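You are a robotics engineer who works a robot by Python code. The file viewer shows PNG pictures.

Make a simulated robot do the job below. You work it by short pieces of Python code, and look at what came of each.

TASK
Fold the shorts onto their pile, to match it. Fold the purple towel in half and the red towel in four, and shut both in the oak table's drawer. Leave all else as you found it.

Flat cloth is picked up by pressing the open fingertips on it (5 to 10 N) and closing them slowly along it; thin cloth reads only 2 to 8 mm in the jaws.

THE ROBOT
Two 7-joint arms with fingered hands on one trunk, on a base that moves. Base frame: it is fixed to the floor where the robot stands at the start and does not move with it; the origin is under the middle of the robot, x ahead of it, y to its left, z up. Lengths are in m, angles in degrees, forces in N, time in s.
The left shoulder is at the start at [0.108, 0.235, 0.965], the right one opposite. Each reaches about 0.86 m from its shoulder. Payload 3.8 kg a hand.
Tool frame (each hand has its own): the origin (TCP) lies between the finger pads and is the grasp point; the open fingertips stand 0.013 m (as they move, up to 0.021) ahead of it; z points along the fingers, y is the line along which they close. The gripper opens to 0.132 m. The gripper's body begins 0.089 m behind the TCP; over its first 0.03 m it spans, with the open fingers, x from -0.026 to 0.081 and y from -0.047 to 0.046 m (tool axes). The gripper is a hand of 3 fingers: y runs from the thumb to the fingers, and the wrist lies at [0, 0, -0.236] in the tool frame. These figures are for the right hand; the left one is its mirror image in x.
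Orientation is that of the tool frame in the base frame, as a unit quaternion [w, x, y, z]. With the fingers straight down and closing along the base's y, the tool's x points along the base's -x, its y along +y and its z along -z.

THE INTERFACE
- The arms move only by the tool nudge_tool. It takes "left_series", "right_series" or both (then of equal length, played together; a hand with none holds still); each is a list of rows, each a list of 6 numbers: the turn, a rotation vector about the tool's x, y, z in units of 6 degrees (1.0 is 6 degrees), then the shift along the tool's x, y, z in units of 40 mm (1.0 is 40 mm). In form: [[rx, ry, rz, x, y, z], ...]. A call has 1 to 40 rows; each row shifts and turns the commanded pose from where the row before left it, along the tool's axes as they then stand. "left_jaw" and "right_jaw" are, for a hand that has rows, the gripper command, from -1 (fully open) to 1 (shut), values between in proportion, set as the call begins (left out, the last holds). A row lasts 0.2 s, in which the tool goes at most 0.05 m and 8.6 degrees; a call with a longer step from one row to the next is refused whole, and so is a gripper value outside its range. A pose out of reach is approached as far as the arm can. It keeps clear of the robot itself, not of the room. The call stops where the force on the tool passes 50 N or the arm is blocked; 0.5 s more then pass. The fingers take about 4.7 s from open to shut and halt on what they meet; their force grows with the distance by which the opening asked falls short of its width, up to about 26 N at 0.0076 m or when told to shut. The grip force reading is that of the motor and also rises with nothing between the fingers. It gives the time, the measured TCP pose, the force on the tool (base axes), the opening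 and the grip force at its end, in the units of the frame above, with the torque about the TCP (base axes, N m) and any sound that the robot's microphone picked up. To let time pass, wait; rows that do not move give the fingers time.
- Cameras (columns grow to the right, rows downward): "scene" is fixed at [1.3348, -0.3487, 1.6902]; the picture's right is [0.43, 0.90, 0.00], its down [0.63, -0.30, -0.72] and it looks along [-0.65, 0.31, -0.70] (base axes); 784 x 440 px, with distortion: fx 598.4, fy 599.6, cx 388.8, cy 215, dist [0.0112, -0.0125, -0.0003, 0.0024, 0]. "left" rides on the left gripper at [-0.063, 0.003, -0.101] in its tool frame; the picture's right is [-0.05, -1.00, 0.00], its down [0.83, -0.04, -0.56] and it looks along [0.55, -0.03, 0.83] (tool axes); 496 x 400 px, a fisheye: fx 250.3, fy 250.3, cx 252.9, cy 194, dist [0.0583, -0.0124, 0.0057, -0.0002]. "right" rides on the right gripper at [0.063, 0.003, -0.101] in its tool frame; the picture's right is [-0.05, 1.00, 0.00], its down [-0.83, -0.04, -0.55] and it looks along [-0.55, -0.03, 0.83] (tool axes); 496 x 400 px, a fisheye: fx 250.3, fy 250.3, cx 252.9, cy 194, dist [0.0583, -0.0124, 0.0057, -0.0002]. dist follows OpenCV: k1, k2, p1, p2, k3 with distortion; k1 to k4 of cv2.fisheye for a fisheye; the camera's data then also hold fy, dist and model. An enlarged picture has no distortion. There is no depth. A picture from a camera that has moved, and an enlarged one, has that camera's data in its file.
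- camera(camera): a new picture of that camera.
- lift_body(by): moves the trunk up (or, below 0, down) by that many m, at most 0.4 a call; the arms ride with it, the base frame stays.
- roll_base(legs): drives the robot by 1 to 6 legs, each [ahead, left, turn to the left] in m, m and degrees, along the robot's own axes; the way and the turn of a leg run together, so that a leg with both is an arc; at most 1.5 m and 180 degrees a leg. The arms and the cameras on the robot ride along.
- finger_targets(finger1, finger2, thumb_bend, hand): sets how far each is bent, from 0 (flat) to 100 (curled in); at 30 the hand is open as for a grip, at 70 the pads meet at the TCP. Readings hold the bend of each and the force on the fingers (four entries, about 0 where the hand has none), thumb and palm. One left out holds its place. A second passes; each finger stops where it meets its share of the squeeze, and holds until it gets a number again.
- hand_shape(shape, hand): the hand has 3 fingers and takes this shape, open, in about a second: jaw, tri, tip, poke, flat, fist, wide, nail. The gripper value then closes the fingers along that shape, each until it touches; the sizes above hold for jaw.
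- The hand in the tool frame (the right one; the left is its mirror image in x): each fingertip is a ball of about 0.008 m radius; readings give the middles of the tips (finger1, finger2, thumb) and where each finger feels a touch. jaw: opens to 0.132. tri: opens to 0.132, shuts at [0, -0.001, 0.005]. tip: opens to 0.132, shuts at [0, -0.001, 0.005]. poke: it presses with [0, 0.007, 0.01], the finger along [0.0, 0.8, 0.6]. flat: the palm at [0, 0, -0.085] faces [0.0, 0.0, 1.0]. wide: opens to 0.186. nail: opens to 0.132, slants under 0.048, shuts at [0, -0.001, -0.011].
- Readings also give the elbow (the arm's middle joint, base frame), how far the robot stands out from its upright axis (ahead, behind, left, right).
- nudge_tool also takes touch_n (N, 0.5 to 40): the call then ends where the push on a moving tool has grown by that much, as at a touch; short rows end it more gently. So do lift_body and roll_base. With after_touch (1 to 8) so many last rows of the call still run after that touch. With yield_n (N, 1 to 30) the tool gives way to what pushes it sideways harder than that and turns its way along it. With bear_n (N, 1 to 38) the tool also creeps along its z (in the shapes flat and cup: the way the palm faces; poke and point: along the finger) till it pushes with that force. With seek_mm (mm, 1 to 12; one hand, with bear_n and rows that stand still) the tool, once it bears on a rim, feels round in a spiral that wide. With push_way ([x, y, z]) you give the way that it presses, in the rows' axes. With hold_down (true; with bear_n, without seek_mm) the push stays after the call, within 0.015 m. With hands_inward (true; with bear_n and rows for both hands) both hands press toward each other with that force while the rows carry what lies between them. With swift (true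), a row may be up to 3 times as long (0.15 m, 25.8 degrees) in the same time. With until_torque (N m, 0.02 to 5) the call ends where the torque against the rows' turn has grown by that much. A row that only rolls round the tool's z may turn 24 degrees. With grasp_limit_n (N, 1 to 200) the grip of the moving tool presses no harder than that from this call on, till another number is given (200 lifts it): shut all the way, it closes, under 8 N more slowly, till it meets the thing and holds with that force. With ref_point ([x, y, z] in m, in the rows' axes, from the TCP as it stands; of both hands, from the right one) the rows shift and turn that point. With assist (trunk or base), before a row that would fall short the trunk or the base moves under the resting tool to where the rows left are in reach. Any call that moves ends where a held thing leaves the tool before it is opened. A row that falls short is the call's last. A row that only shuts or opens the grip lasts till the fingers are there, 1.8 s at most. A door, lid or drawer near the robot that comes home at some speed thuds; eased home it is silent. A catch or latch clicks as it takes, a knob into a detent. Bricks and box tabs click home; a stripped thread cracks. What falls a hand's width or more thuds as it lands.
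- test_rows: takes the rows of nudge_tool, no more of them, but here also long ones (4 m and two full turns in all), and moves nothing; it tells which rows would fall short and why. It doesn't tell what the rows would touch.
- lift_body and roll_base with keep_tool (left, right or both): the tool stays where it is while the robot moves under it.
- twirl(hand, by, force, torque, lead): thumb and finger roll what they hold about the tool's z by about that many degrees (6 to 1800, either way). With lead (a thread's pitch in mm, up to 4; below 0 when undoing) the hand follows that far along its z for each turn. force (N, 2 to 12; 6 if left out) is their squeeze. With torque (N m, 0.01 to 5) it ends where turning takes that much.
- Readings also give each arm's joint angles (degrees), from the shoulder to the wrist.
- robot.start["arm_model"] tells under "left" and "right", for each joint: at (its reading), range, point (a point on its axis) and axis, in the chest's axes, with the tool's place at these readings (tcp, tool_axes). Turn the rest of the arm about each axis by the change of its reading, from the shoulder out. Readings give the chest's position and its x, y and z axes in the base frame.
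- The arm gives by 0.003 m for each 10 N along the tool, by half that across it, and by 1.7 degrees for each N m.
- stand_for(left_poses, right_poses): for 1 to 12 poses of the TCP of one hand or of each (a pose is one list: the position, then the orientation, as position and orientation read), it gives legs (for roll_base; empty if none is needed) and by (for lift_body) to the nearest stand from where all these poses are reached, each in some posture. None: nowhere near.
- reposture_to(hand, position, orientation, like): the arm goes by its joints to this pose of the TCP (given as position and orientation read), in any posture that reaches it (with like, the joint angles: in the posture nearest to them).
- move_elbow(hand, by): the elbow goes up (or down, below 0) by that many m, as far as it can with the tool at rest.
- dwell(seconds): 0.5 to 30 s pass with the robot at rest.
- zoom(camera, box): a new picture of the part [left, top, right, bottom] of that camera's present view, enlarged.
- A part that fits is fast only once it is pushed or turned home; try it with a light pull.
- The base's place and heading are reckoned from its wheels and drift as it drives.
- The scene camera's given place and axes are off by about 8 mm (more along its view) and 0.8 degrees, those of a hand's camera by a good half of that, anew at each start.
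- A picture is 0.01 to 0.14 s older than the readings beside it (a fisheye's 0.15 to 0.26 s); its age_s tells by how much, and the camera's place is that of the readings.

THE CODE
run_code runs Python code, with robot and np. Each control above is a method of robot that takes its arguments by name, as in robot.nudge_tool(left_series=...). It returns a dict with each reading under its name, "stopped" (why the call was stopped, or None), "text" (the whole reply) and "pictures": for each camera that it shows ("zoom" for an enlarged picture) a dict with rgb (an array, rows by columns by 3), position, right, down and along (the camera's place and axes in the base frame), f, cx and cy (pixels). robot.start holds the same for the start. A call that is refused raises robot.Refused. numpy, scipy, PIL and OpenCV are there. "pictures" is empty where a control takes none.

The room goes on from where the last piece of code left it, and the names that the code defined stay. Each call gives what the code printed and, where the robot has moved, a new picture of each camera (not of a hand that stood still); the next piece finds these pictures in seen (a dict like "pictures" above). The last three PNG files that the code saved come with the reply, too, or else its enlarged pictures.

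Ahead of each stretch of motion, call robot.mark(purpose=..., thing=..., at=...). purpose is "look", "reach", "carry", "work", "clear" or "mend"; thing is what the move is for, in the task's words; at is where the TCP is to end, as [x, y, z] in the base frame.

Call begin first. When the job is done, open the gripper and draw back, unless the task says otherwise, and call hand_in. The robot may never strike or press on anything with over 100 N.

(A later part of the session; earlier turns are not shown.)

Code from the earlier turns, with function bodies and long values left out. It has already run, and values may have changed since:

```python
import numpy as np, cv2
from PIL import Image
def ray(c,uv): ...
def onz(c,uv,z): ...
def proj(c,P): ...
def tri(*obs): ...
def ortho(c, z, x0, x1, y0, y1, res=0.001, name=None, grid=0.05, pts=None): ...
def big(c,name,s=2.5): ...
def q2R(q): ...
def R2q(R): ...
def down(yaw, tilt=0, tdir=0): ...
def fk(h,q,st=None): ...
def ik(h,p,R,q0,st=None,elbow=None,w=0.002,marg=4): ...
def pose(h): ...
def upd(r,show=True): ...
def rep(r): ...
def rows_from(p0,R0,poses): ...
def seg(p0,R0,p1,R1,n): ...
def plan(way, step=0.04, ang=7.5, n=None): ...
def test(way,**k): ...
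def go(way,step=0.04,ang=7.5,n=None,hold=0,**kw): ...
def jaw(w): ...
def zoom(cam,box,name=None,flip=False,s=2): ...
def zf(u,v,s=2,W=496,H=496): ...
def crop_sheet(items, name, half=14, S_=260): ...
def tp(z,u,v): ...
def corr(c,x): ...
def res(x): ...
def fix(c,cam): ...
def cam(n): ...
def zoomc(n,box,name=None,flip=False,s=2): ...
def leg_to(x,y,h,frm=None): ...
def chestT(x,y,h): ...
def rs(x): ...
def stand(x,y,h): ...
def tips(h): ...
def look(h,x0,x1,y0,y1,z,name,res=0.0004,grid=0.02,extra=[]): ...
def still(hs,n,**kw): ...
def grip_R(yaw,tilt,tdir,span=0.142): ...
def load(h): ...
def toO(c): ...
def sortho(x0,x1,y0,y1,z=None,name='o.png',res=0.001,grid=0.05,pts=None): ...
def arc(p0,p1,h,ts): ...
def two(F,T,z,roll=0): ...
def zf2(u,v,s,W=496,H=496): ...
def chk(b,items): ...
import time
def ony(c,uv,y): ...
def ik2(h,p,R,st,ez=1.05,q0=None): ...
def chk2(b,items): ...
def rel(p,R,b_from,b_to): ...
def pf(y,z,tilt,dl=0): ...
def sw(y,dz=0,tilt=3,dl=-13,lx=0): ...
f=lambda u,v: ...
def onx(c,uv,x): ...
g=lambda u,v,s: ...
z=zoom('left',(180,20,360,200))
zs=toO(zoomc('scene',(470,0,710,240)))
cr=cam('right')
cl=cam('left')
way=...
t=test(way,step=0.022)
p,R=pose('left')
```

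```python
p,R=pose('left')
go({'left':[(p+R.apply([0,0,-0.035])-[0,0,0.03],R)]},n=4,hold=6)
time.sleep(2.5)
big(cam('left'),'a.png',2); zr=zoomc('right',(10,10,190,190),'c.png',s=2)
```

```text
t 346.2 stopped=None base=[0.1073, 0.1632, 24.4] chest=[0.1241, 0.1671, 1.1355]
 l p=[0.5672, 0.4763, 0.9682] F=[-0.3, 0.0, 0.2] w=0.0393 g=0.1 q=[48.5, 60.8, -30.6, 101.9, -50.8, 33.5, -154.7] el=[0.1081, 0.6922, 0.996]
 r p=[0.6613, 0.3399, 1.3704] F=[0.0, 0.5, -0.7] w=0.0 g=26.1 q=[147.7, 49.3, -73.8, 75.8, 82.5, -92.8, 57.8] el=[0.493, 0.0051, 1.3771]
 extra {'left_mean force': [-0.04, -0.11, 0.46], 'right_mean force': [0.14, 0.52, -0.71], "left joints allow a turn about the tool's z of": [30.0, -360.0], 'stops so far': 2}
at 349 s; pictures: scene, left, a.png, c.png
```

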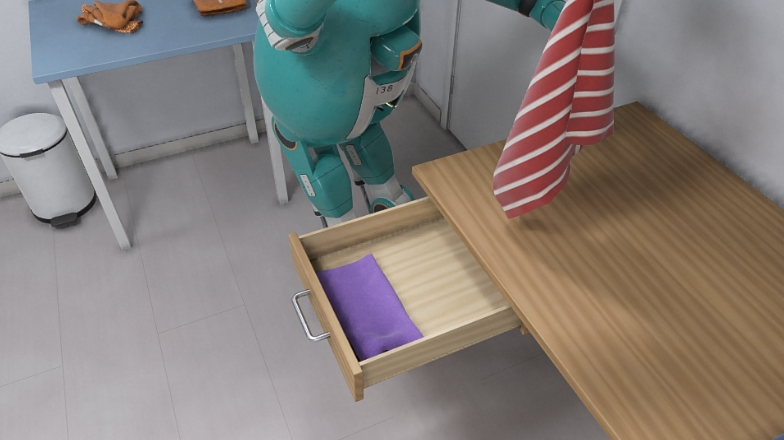

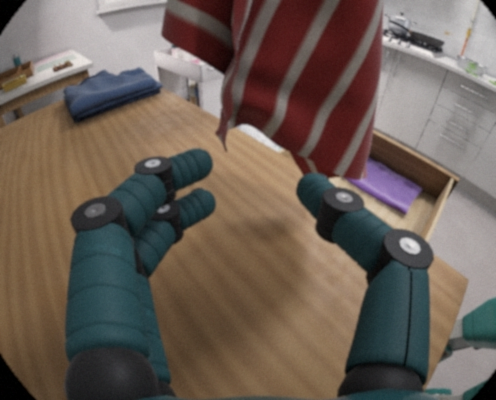

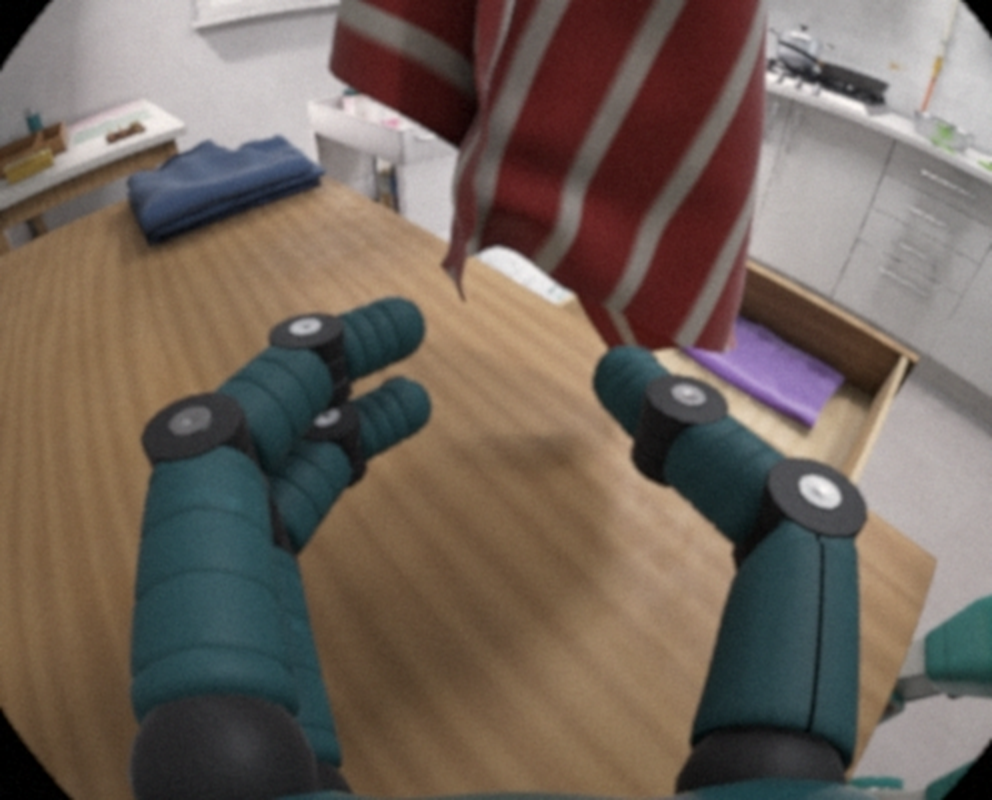

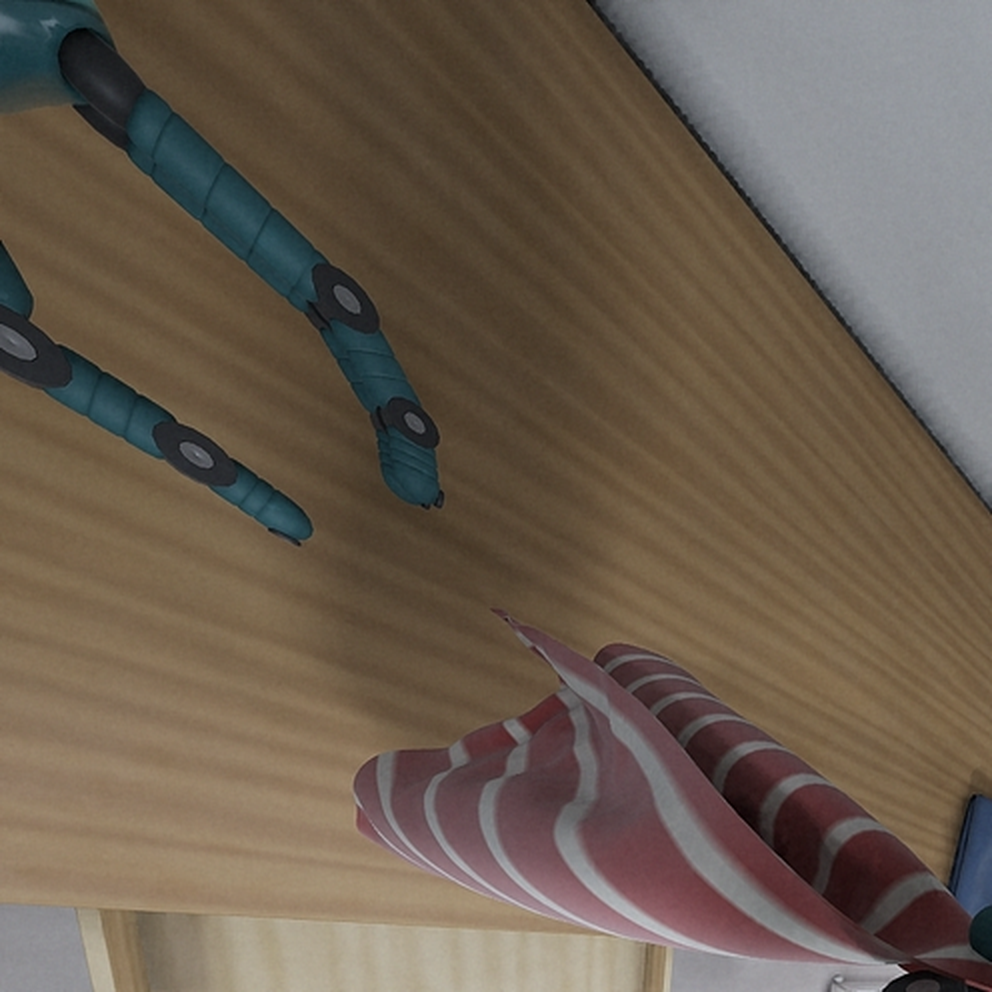

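```python
zl=zoomc('left',(180,30,320,170)); Image.fromarray(np.clip(zl['rgb']*1.5,0,255).astype(np.uint8)).resize((992,992),Image.LANCZOS).save('a.png')
zr=zoomc('right',(50,60,150,160),'c.png',s=2)
for q in tips('left'): print(q.round(4),((proj(zr,[q])[0]+.5)*2).round())
```

```text
[0.5921 0.4914 0.9795] [-19999. -19999.]
[0.59   0.4938 0.955 ] [-19999. -19999.]
[0.5491 0.4528 0.9668] [-19999. -19999.]
at 349 s; pictures: a.png, c.png
```

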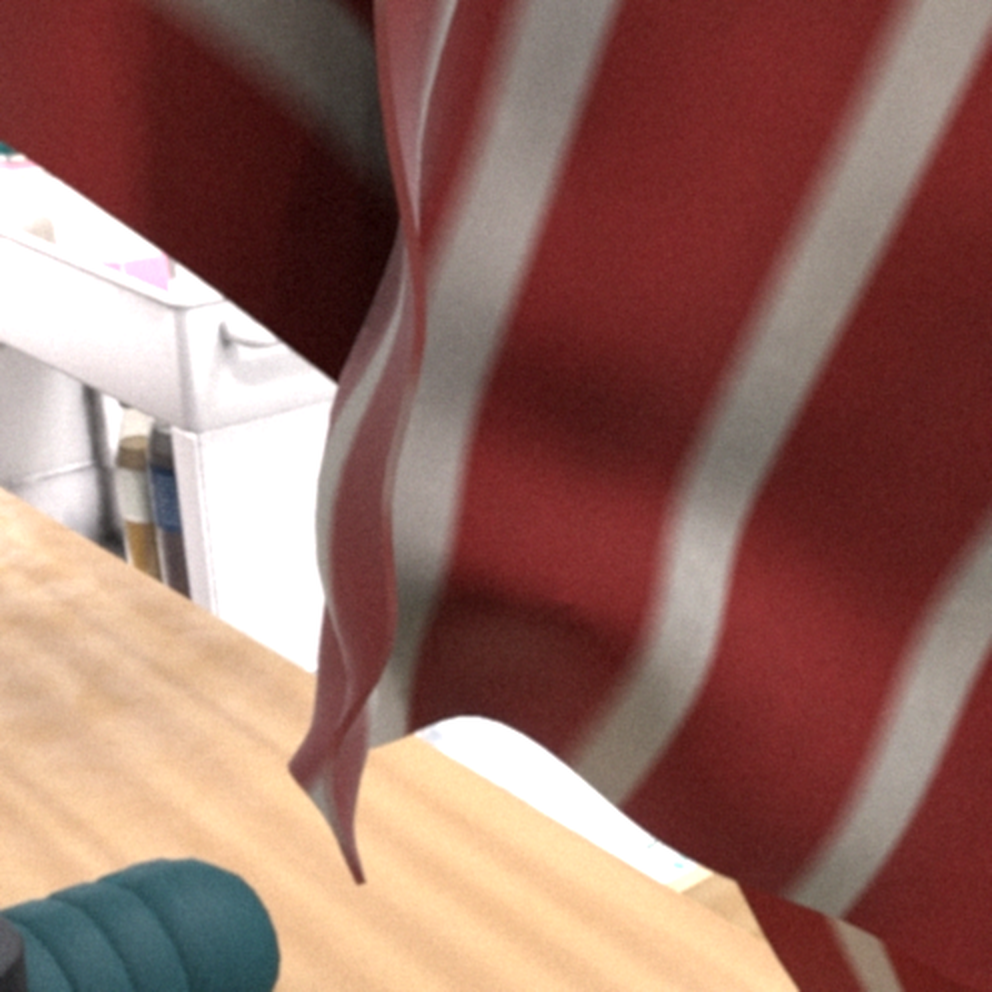

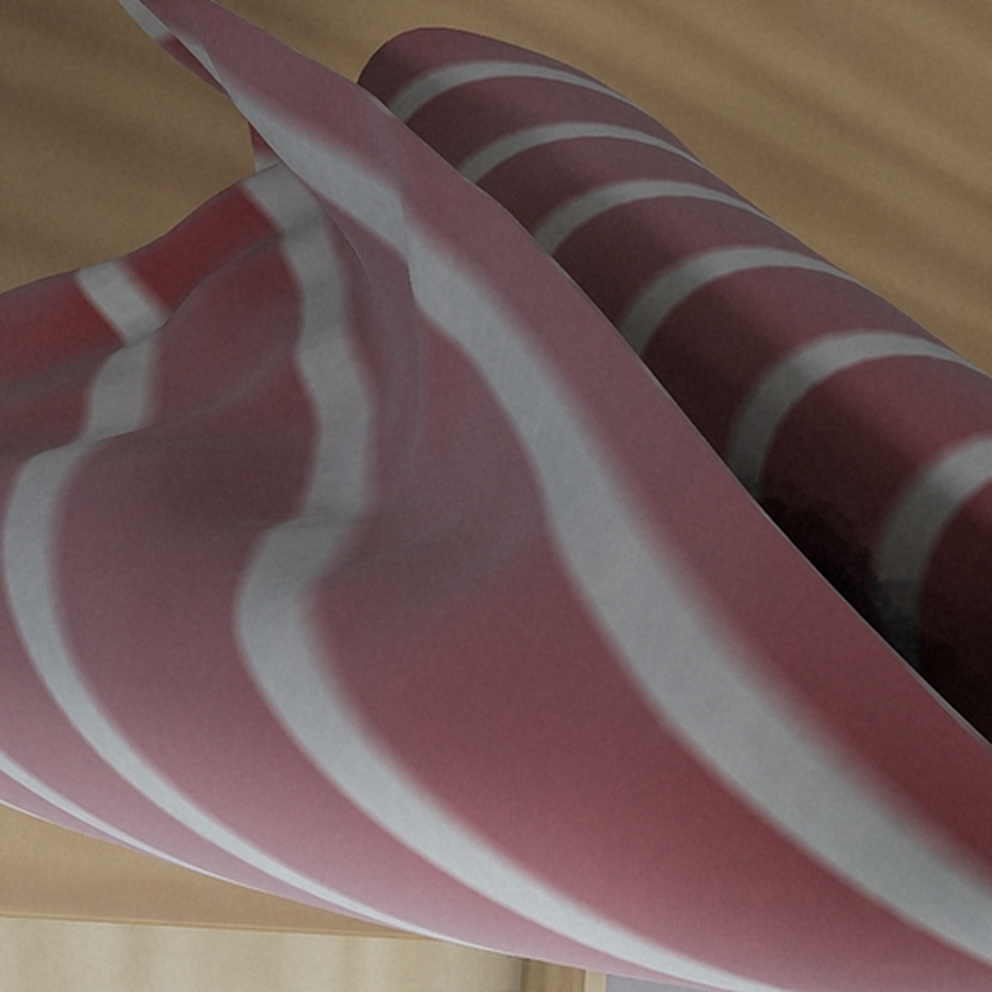

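```python
zr=zoomc('right',(10,10,190,190))
for q in tips('left'): print(q.round(4),((proj(zr,[q])[0]+.5)*2).round())
# offset of the left hand as the right camera sees it
tl=tips('left'); off=np.mean([tl[0]-onz(zr,[g(412,478,2)],tl[0][2])[0], tl[2]-onz(zr,[g(292,522,2)],tl[2][2])[0]],0); print('off',off.round(4))
z2=dict(zr); z2['position']=np.array(zr['position'])+off
Bp,e=tri((zl,g(361,883,2)),(z2,g(492,609,2))); print(Bp,e)
s2,e=tri((zl,g(390,740,2)),(z2,g(567,692,2))); print(s2,e)
p,R=pose('left'); print(R.inv().apply(Bp-p).round(4),R.inv().apply(s2-p).round(4), R.as_matrix().round(2))
for q in tips('left'): print(((proj(zl,[q])[0]+.5)*2).round())
```

```text
[0.5921 0.4914 0.9795] [-19999. -19999.]
[0.59   0.4938 0.955 ] [-19999. -19999.]
[0.5491 0.4528 0.9668] [-19999. -19999.]
off [-0.0004 -0.0009  0.    ]
[0.6188 0.451  0.9505] [0.0014, 0.0014]
[0.6539 0.4182 0.9423] [0.0029, 0.0029]
[0.0079 0.0186 0.0566] [0.0076 0.0203 0.1053] [[-0.12  0.71  0.7 ]
 [ 0.12  0.71 -0.7 ]
 [-0.98 -0.   -0.18]]
[157. 908.]
[ 181. 1163.]
[ 871. 1092.]
at 349 s; pictures: 617_zoom.png
```

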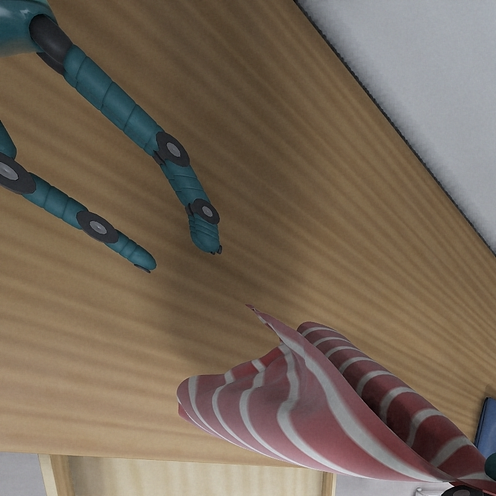

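```python
p,R=pose('left'); G=p+R.apply([-0.019,0.018,0.075])
robot.mark(purpose='reach',thing='red towel',at=G.tolist())
go({'left':[(p+R.apply([-0.016,0.018,0.035]),R),(G,R)]},step=0.013,hold=1)
zl=zoomc('left',(160,70,360,270)); Image.fromarray(np.clip(zl['rgb']*1.5,0,255).astype(np.uint8)).resize((992,992),Image.LANCZOS).save('a.png')
zr=zoomc('right',(20,20,120,120),'c.png',s=2)
```

```text
t 351.3 stopped=None base=[0.1073, 0.1632, 24.4] chest=[0.1239, 0.1671, 1.1356]
 l p=[0.634, 0.4339, 0.9737] F=[0.0, -0.1, 0.6] w=0.0393 g=0.1 q=[61.1, 52.7, -40.0, 93.5, -56.1, 30.2, -149.6] el=[0.1802, 0.672, 0.9981]
 r p=[0.6611, 0.3401, 1.3703] F=[0.1, 0.8, -0.7] w=0.0 g=26.2 q=[147.7, 49.2, -73.8, 75.8, 82.5, -92.8, 57.8] el=[0.493, 0.0051, 1.3771]
 extra {"left joints allow a turn about the tool's z of": [30.0, -360.0], 'stops so far': 2}
at 351 s; pictures: scene, left, a.png, c.png
```

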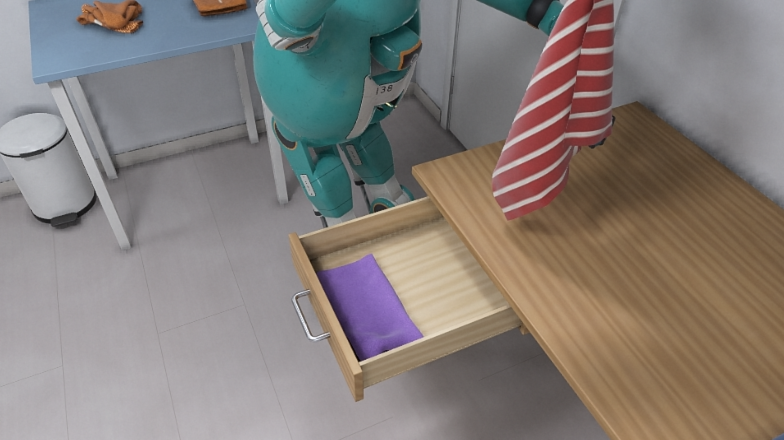

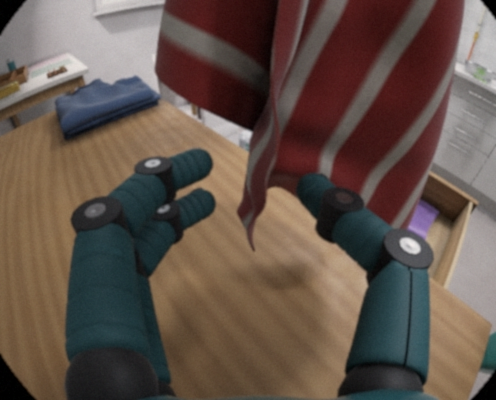

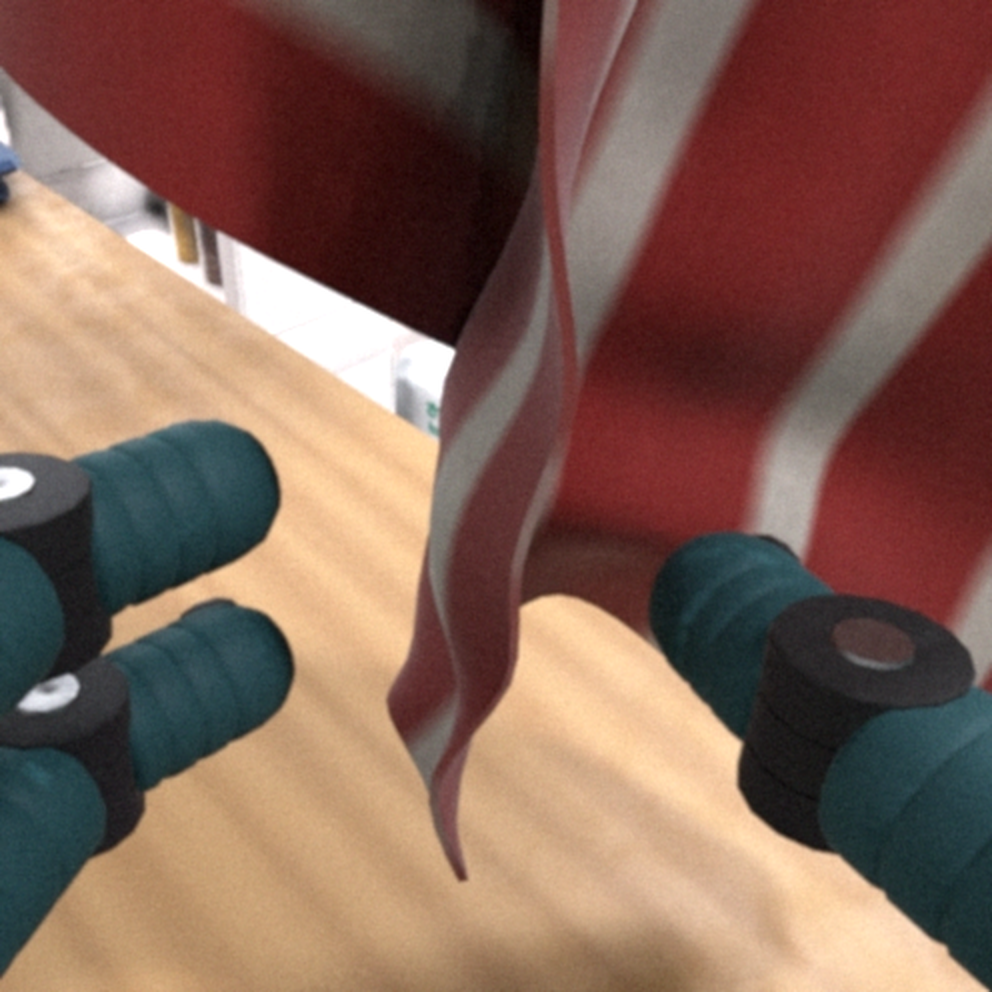

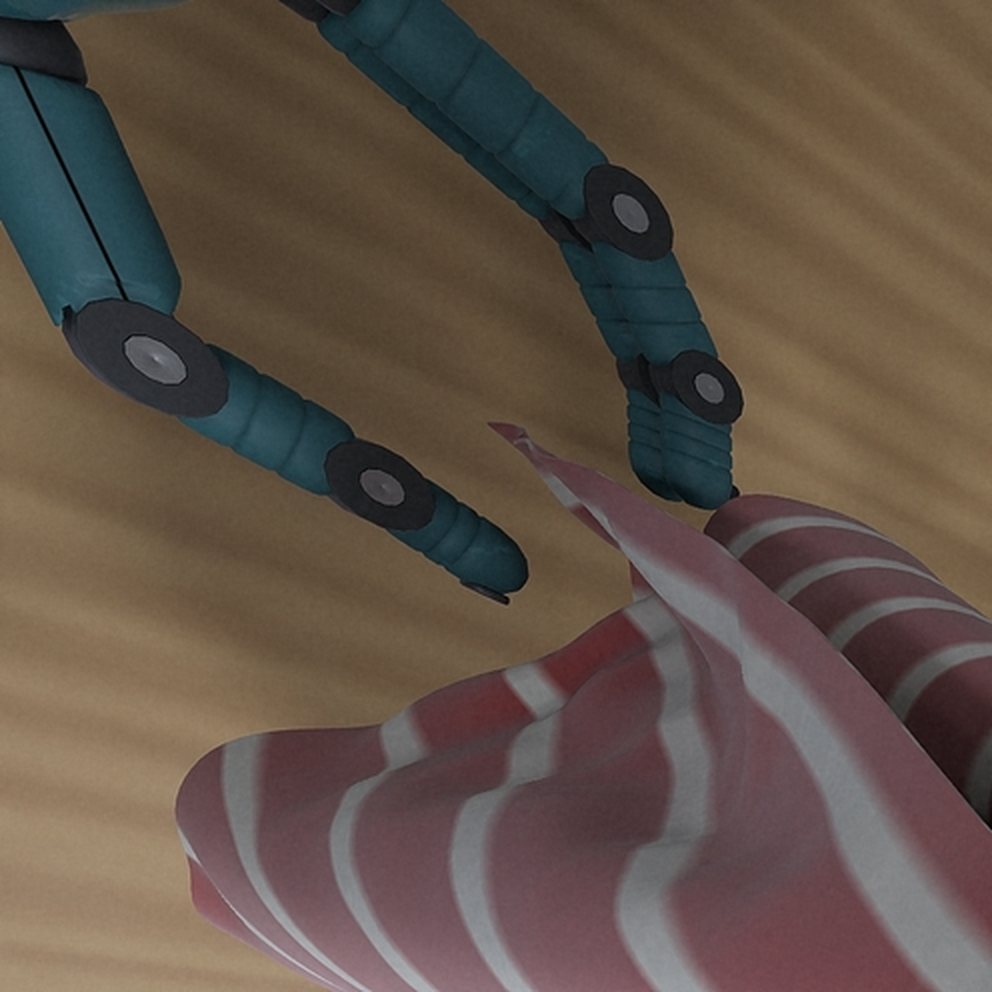

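```python
still(['left'],8,left_jaw=1)
print(np.linalg.norm(pose('left')[0]-pose('right')[0]))
dv=np.array([np.cos(np.radians(24)),np.sin(np.radians(24)),0]); lv=np.array([-dv[1],dv[0],0]); C0=np.array([0.5515,0.4645,0])
def hp(s,z,tilt,half=0.2,dzl=0,dsl=0):
    return ((C0+(s+dsl)*dv+half*lv+[0,0,z+dzl],down(24,tilt,24)),(C0+s*dv-half*lv+[0,0,z],down(24,tilt,24)))
f=hp(-0.01,1.165,35,0.198)
way={'left':[(np.array([0.55,0.56,1.04]),down(34,55,-20)),f[0]],'right':[(np.array([0.645,0.31,1.29]),down(24,43,24)),f[1]]}
t=test(way,step=0.022)
if 'every row' in t['text']:
    robot.mark(purpose='work',thing='red towel',at=f[1][0].tolist())
    go(way,step=0.022,hold=4)
    zs=toO(zoomc('scene',(440,0,680,240),'b.png',s=1.6))
    big(cam('left'),'a.png',2); big(cam('right'),'c.png',2)
```

```text
t 355.1 stopped=None base=[0.1073, 0.1632, 24.4] chest=[0.124, 0.1671, 1.1355]
 l p=[0.6339, 0.434, 0.9738] F=[-0.1, 0.2, 0.4] w=0.0 g=26.1 q=[61.1, 52.7, -39.9, 93.5, -56.1, 30.2, -149.6] el=[0.1802, 0.672, 0.9981]
 r p=[0.6613, 0.3399, 1.3704] F=[0.1, 0.8, -0.8] w=0.0 g=25.8 q=[147.7, 49.3, -73.8, 75.8, 82.5, -92.8, 57.8] el=[0.493, 0.0051, 1.3771]
 extra {'left_mean force': [-0.14, 0.0, 0.48], 'right_mean force': [0.12, 0.66, -0.72], "left joints allow a turn about the tool's z of": [30.0, -360.0], 'stops so far': 2}
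0.4085304517413605
every row is in reach
left fingertips at the last pose, as now bent (base frame): [[0.472, 0.633, 1.162], [0.463, 0.656, 1.161], [0.461, 0.642, 1.159]]
right fingertips at the last pose, as now bent (base frame): [[0.622, 0.293, 1.161], [0.632, 0.271, 1.161], [0.621, 0.279, 1.159]]
t 359.2 stopped=None base=[0.1073, 0.1632, 24.4] chest=[0.1241, 0.1671, 1.1353]
 l p=[0.4626, 0.6417, 1.1644] F=[-0.6, 0.0, -0.1] w=0.0 g=25.9 q=[107.0, 90.3, -52.4, 113.5, -90.9, 88.4, -129.4] el=[0.0901, 0.7091, 1.2431]
 r p=[0.6231, 0.28, 1.1651] F=[0.1, 0.5, -0.6] w=0.0 g=26.1 q=[132.7, 63.1, -76.3, 110.3, 88.0, -88.5, 77.4] el=[0.5389, -0.068, 1.312]
 extra {'left_mean force': [-0.41, -0.02, -0.2], 'right_mean force': [0.18, 0.35, -0.62], "left joints allow a turn about the tool's z of": [40.0, -300.0], "right joints allow a turn about the tool's z of": [90.0, -250.0], 'stops so far': 2}
at 360 s; pictures: scene, right, left, b.png, a.png, c.png
```

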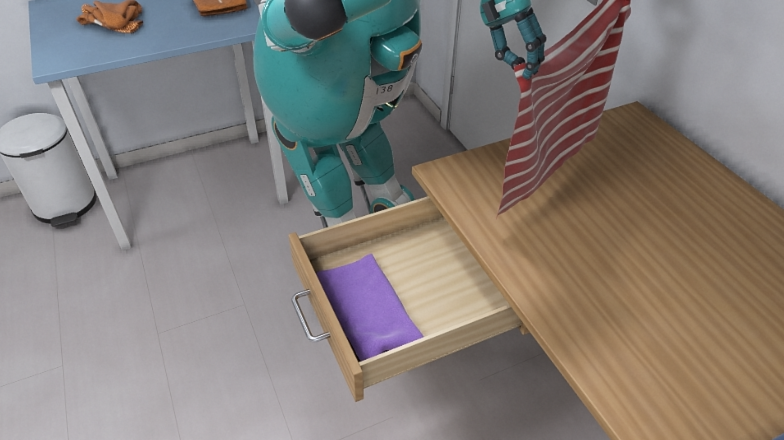

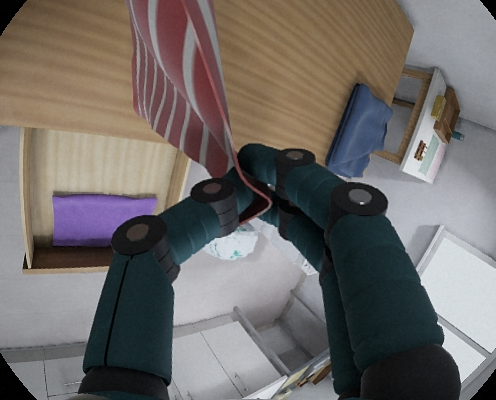

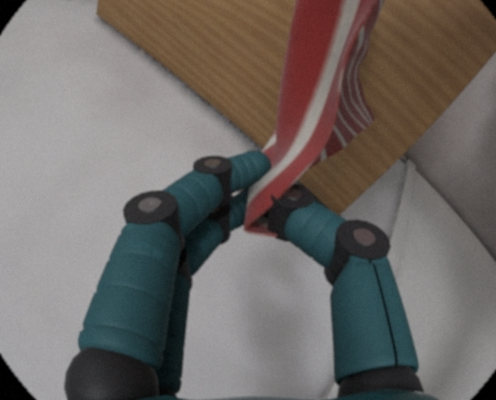

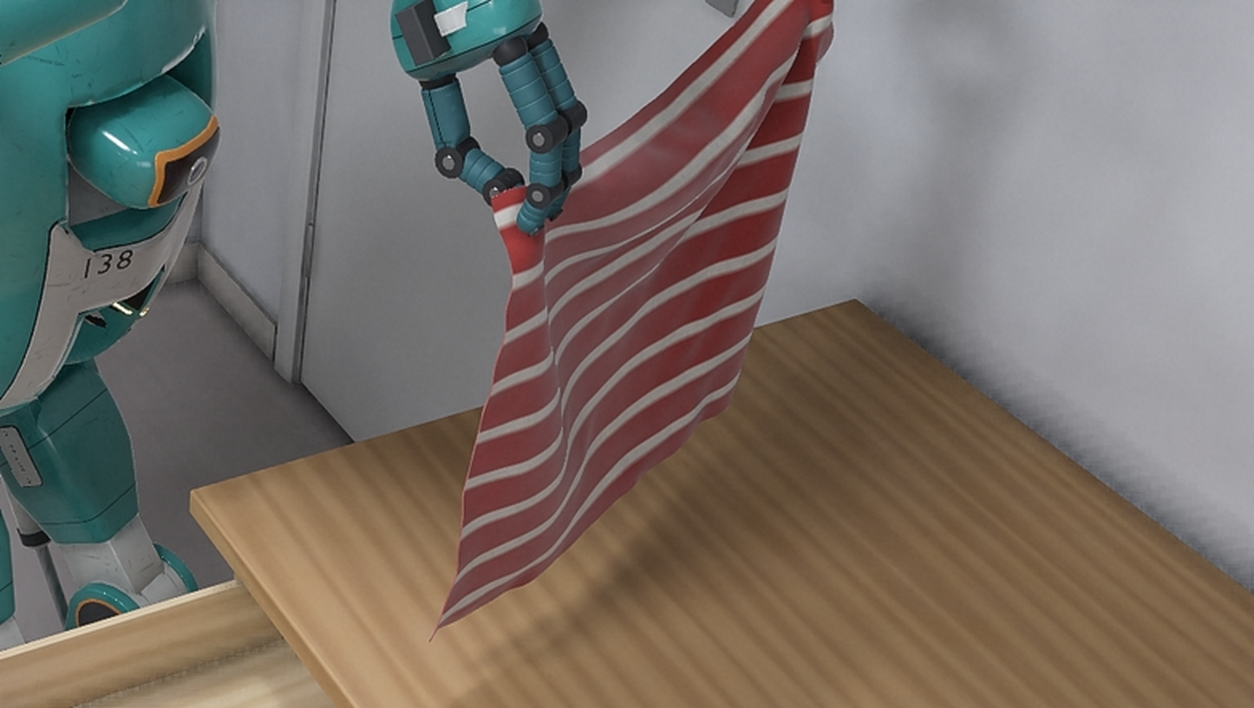

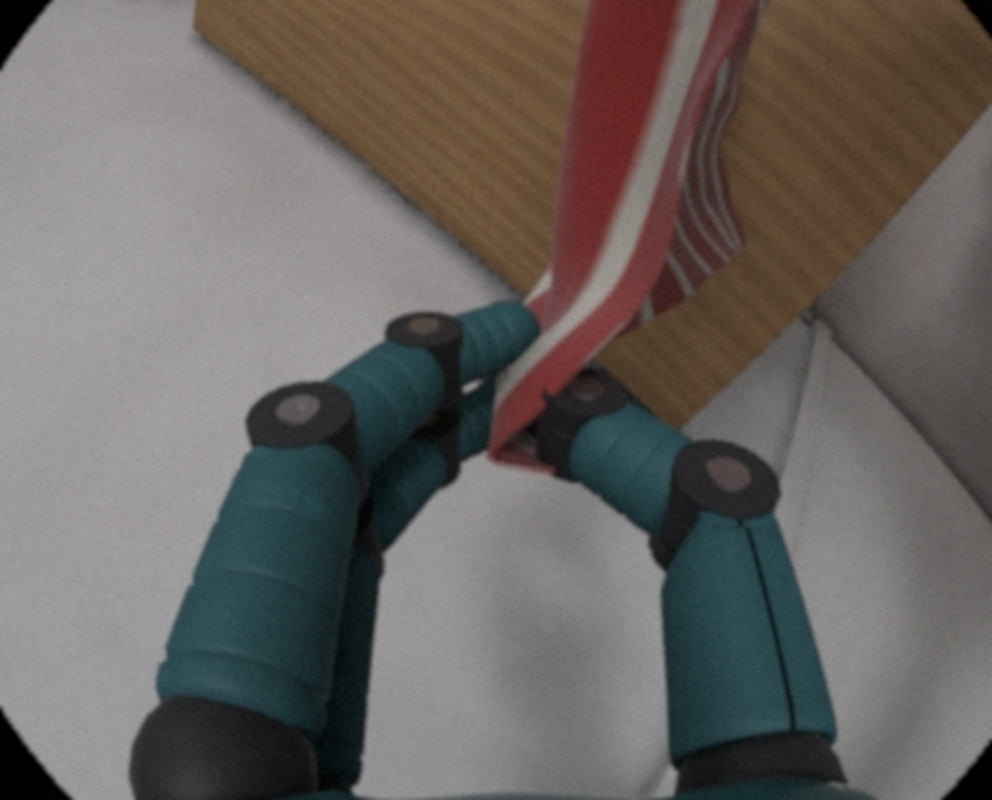

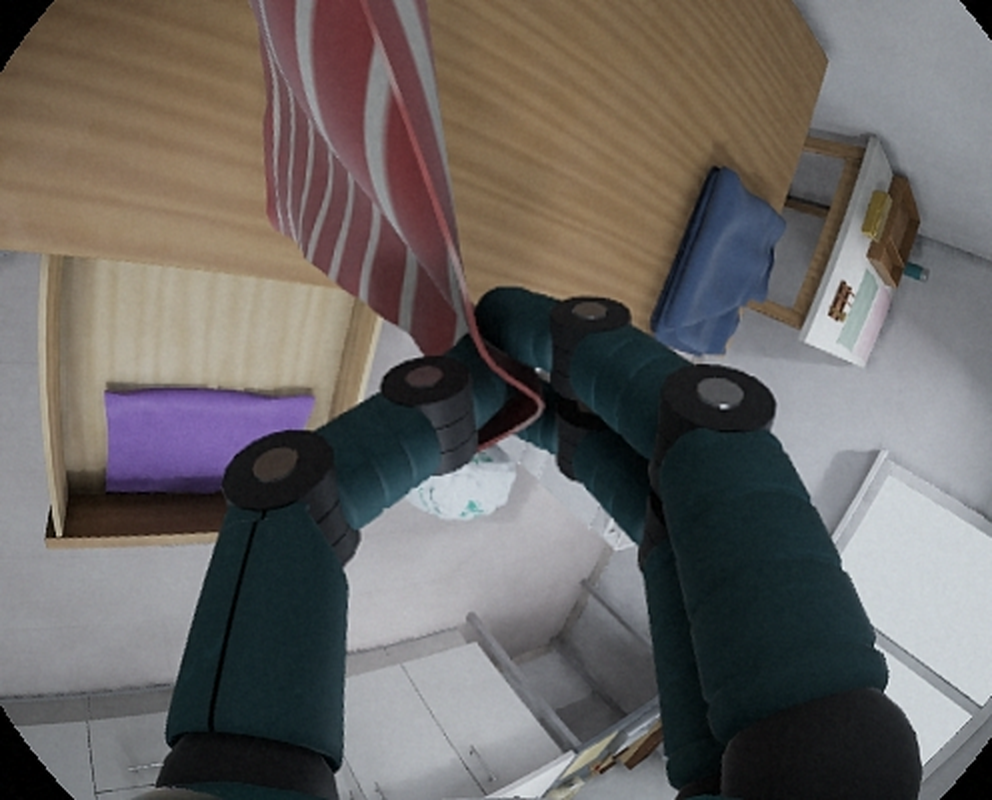

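```python
f=hp(-0.005,1.145,35,0.206)
go({'left':[f[0]],'right':[f[1]]},n=4,hold=3)
zs=toO(zoomc('scene',(440,0,680,240),'b.png',s=1.6))
cl=cam('left'); cr=cam('right'); big(cl,'a.png',2); big(cr,'c.png',2)
```

```text
t 364.2 stopped=None base=[0.1073, 0.1632, 24.4] chest=[0.124, 0.1672, 1.1354]
 l p=[0.4632, 0.6512, 1.1445] F=[0.0, -0.5, -0.2] w=0.0 g=26.3 q=[104.2, 91.5, -53.1, 114.7, -92.5, 85.7, -129.9] el=[0.0831, 0.7109, 1.237]
 r p=[0.6303, 0.2746, 1.1451] F=[0.0, 1.5, -0.5] w=0.0 g=26.2 q=[130.2, 64.4, -76.9, 112.4, 85.8, -86.8, 77.9] el=[0.5441, -0.075, 1.3011]
 extra {'left_mean force': [-0.28, -0.6, -0.2], 'right_mean force': [-0.03, 1.61, -0.48], "left joints allow a turn about the tool's z of": [40.0, -300.0], "right joints allow a turn about the tool's z of": [90.0, -250.0], 'stops so far': 2}
at 365 s; pictures: scene, right, left, b.png, a.png, c.png
```

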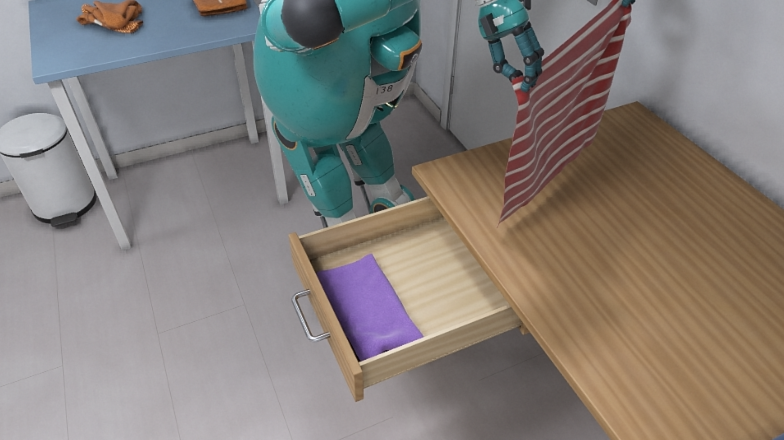

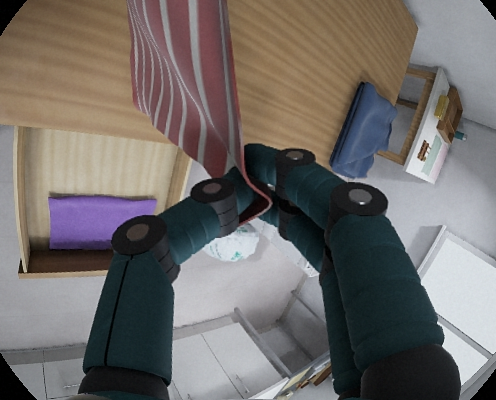

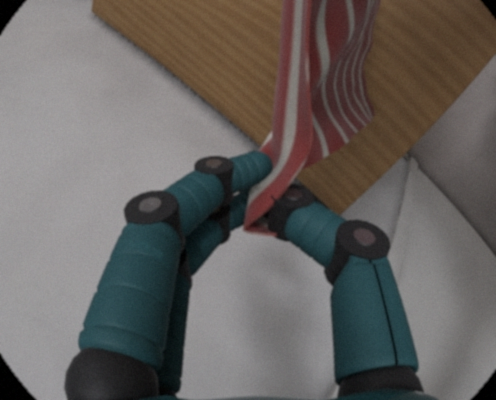

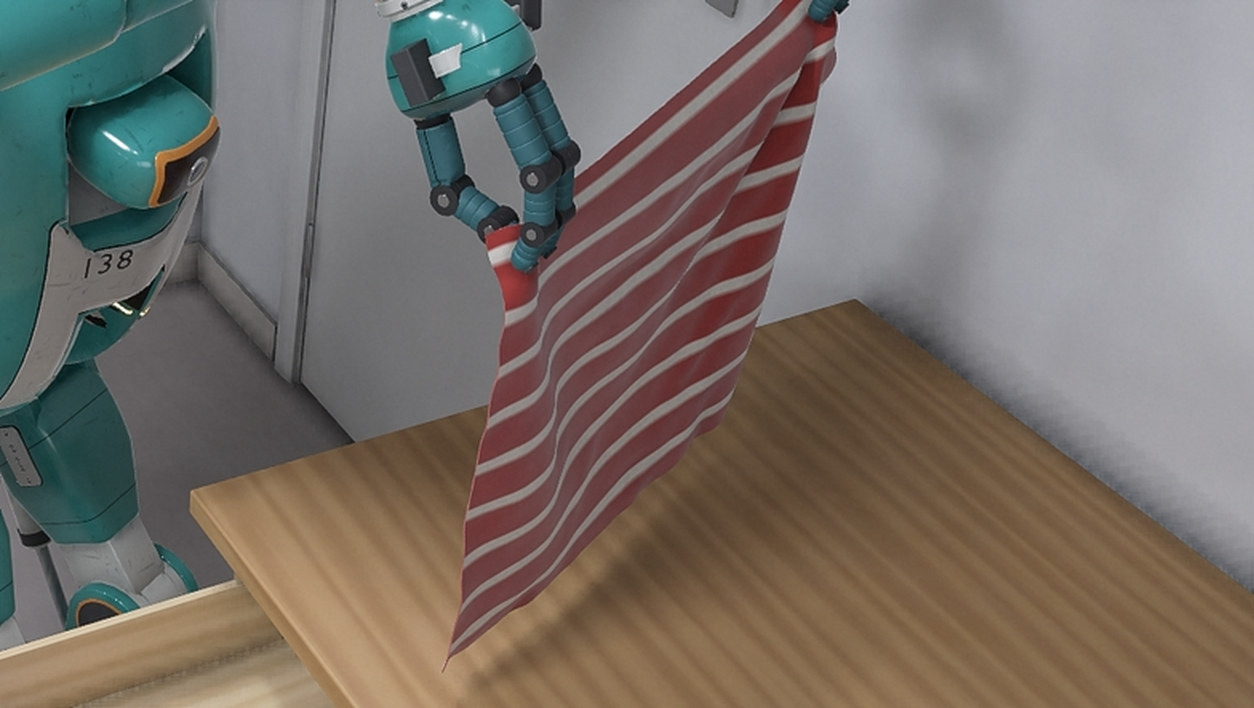

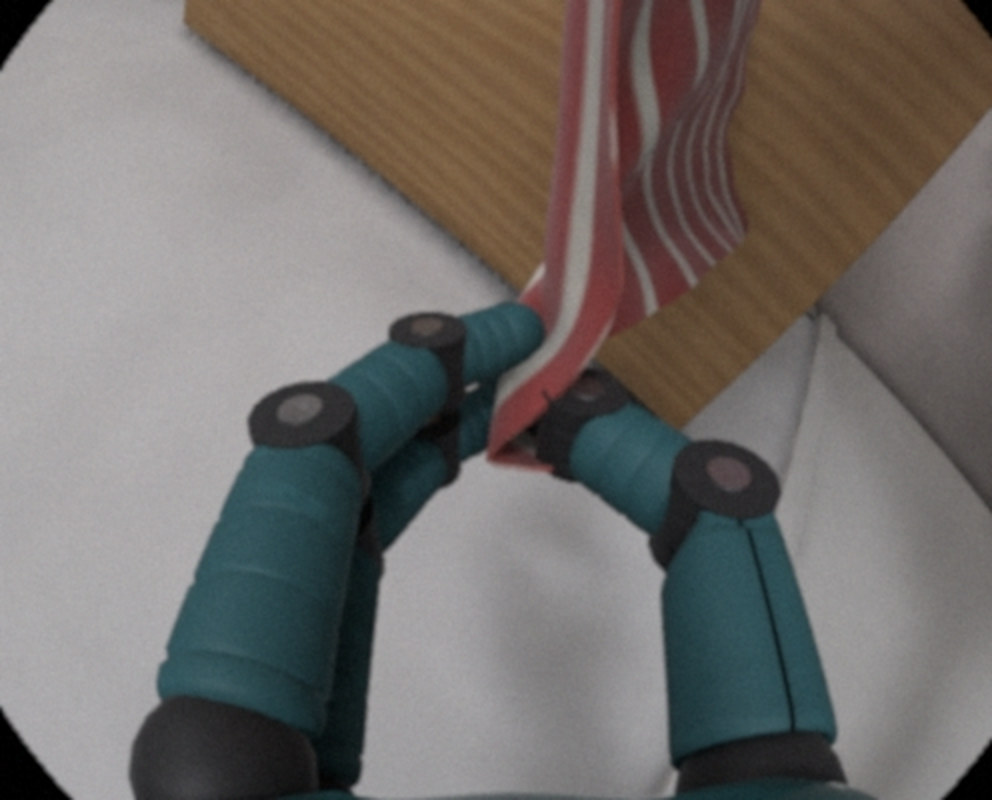

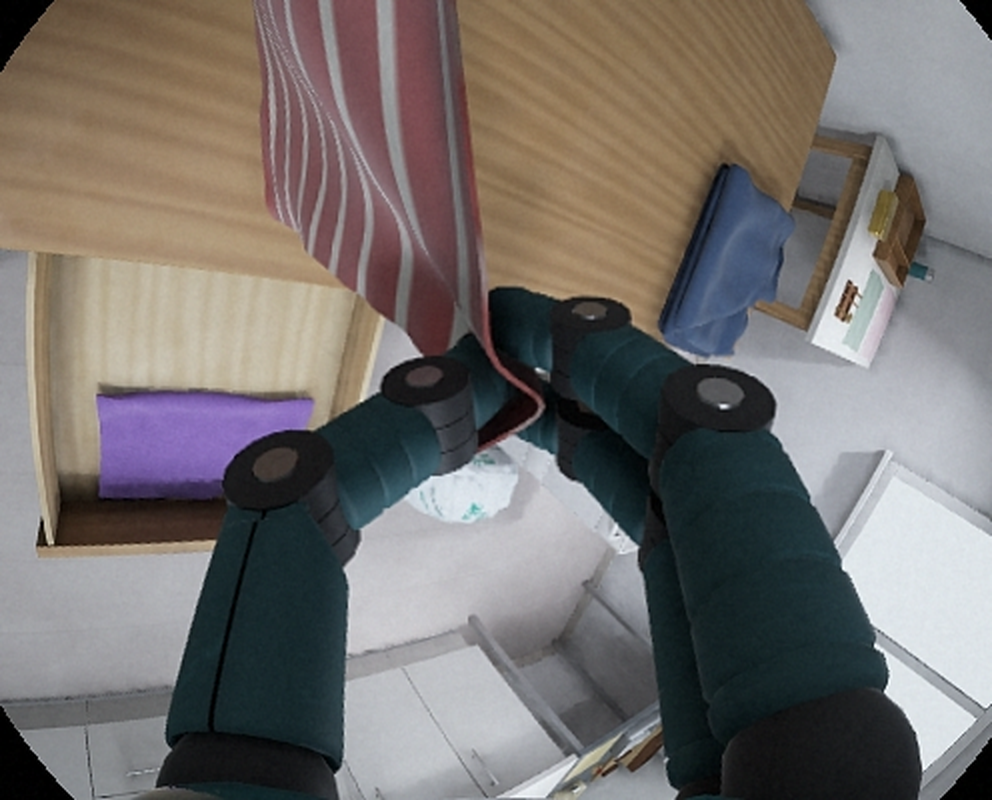

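```python
P=[hp(0.015,1.128,35,0.205),hp(0.07,1.08,35,0.205),hp(0.14,1.01,38,0.205),hp(0.21,0.94,42,0.205)]
way={'left':[f[0] for f in P],'right':[f[1] for f in P]}
t=test(way,step=0.018)
if 'every row' in t['text']:
    robot.mark(purpose='work',thing='red towel',at=(C0+0.03*dv-0.205*lv+[0,0,0.80]).tolist())
    go(way,step=0.018,hold=1)
    zs=toO(zoomc('scene',(440,60,700,300),'b.png',s=1.6))
    cl=cam('left'); cr=cam('right'); big(cl,'a.png',2); big(cr,'c.png',2)
```

```text
every row is in reach
left fingertips at the last pose, as now bent (base frame): [[0.668, 0.729, 0.938], [0.66, 0.752, 0.938], [0.659, 0.738, 0.935]]
right fingertips at the last pose, as now bent (base frame): [[0.826, 0.376, 0.936], [0.837, 0.355, 0.937], [0.826, 0.363, 0.934]]
t 371.3 stopped=None base=[0.1072, 0.1632, 24.4] chest=[0.1241, 0.1671, 1.1348]
 l p=[0.6599, 0.7378, 0.9402] F=[-0.3, -0.3, 0.3] w=0.0 g=26.3 q=[89.2, 63.2, -66.0, 76.5, -118.1, 53.5, -137.5] el=[0.2169, 0.6891, 1.1281]
 r p=[0.8264, 0.3637, 0.9402] F=[0.4, 0.5, -0.3] w=0.0 g=25.7 q=[107.6, 43.4, -87.6, 72.9, 60.2, -56.7, 66.9] el=[0.581, 0.023, 1.1681]
 extra {"left joints allow a turn about the tool's z of": [40.0, -340.0], "right joints allow a turn about the tool's z of": [190.0, -250.0], 'stops so far': 2}
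at 372 s; pictures: scene, right, left, b.png, a.png, c.png
```

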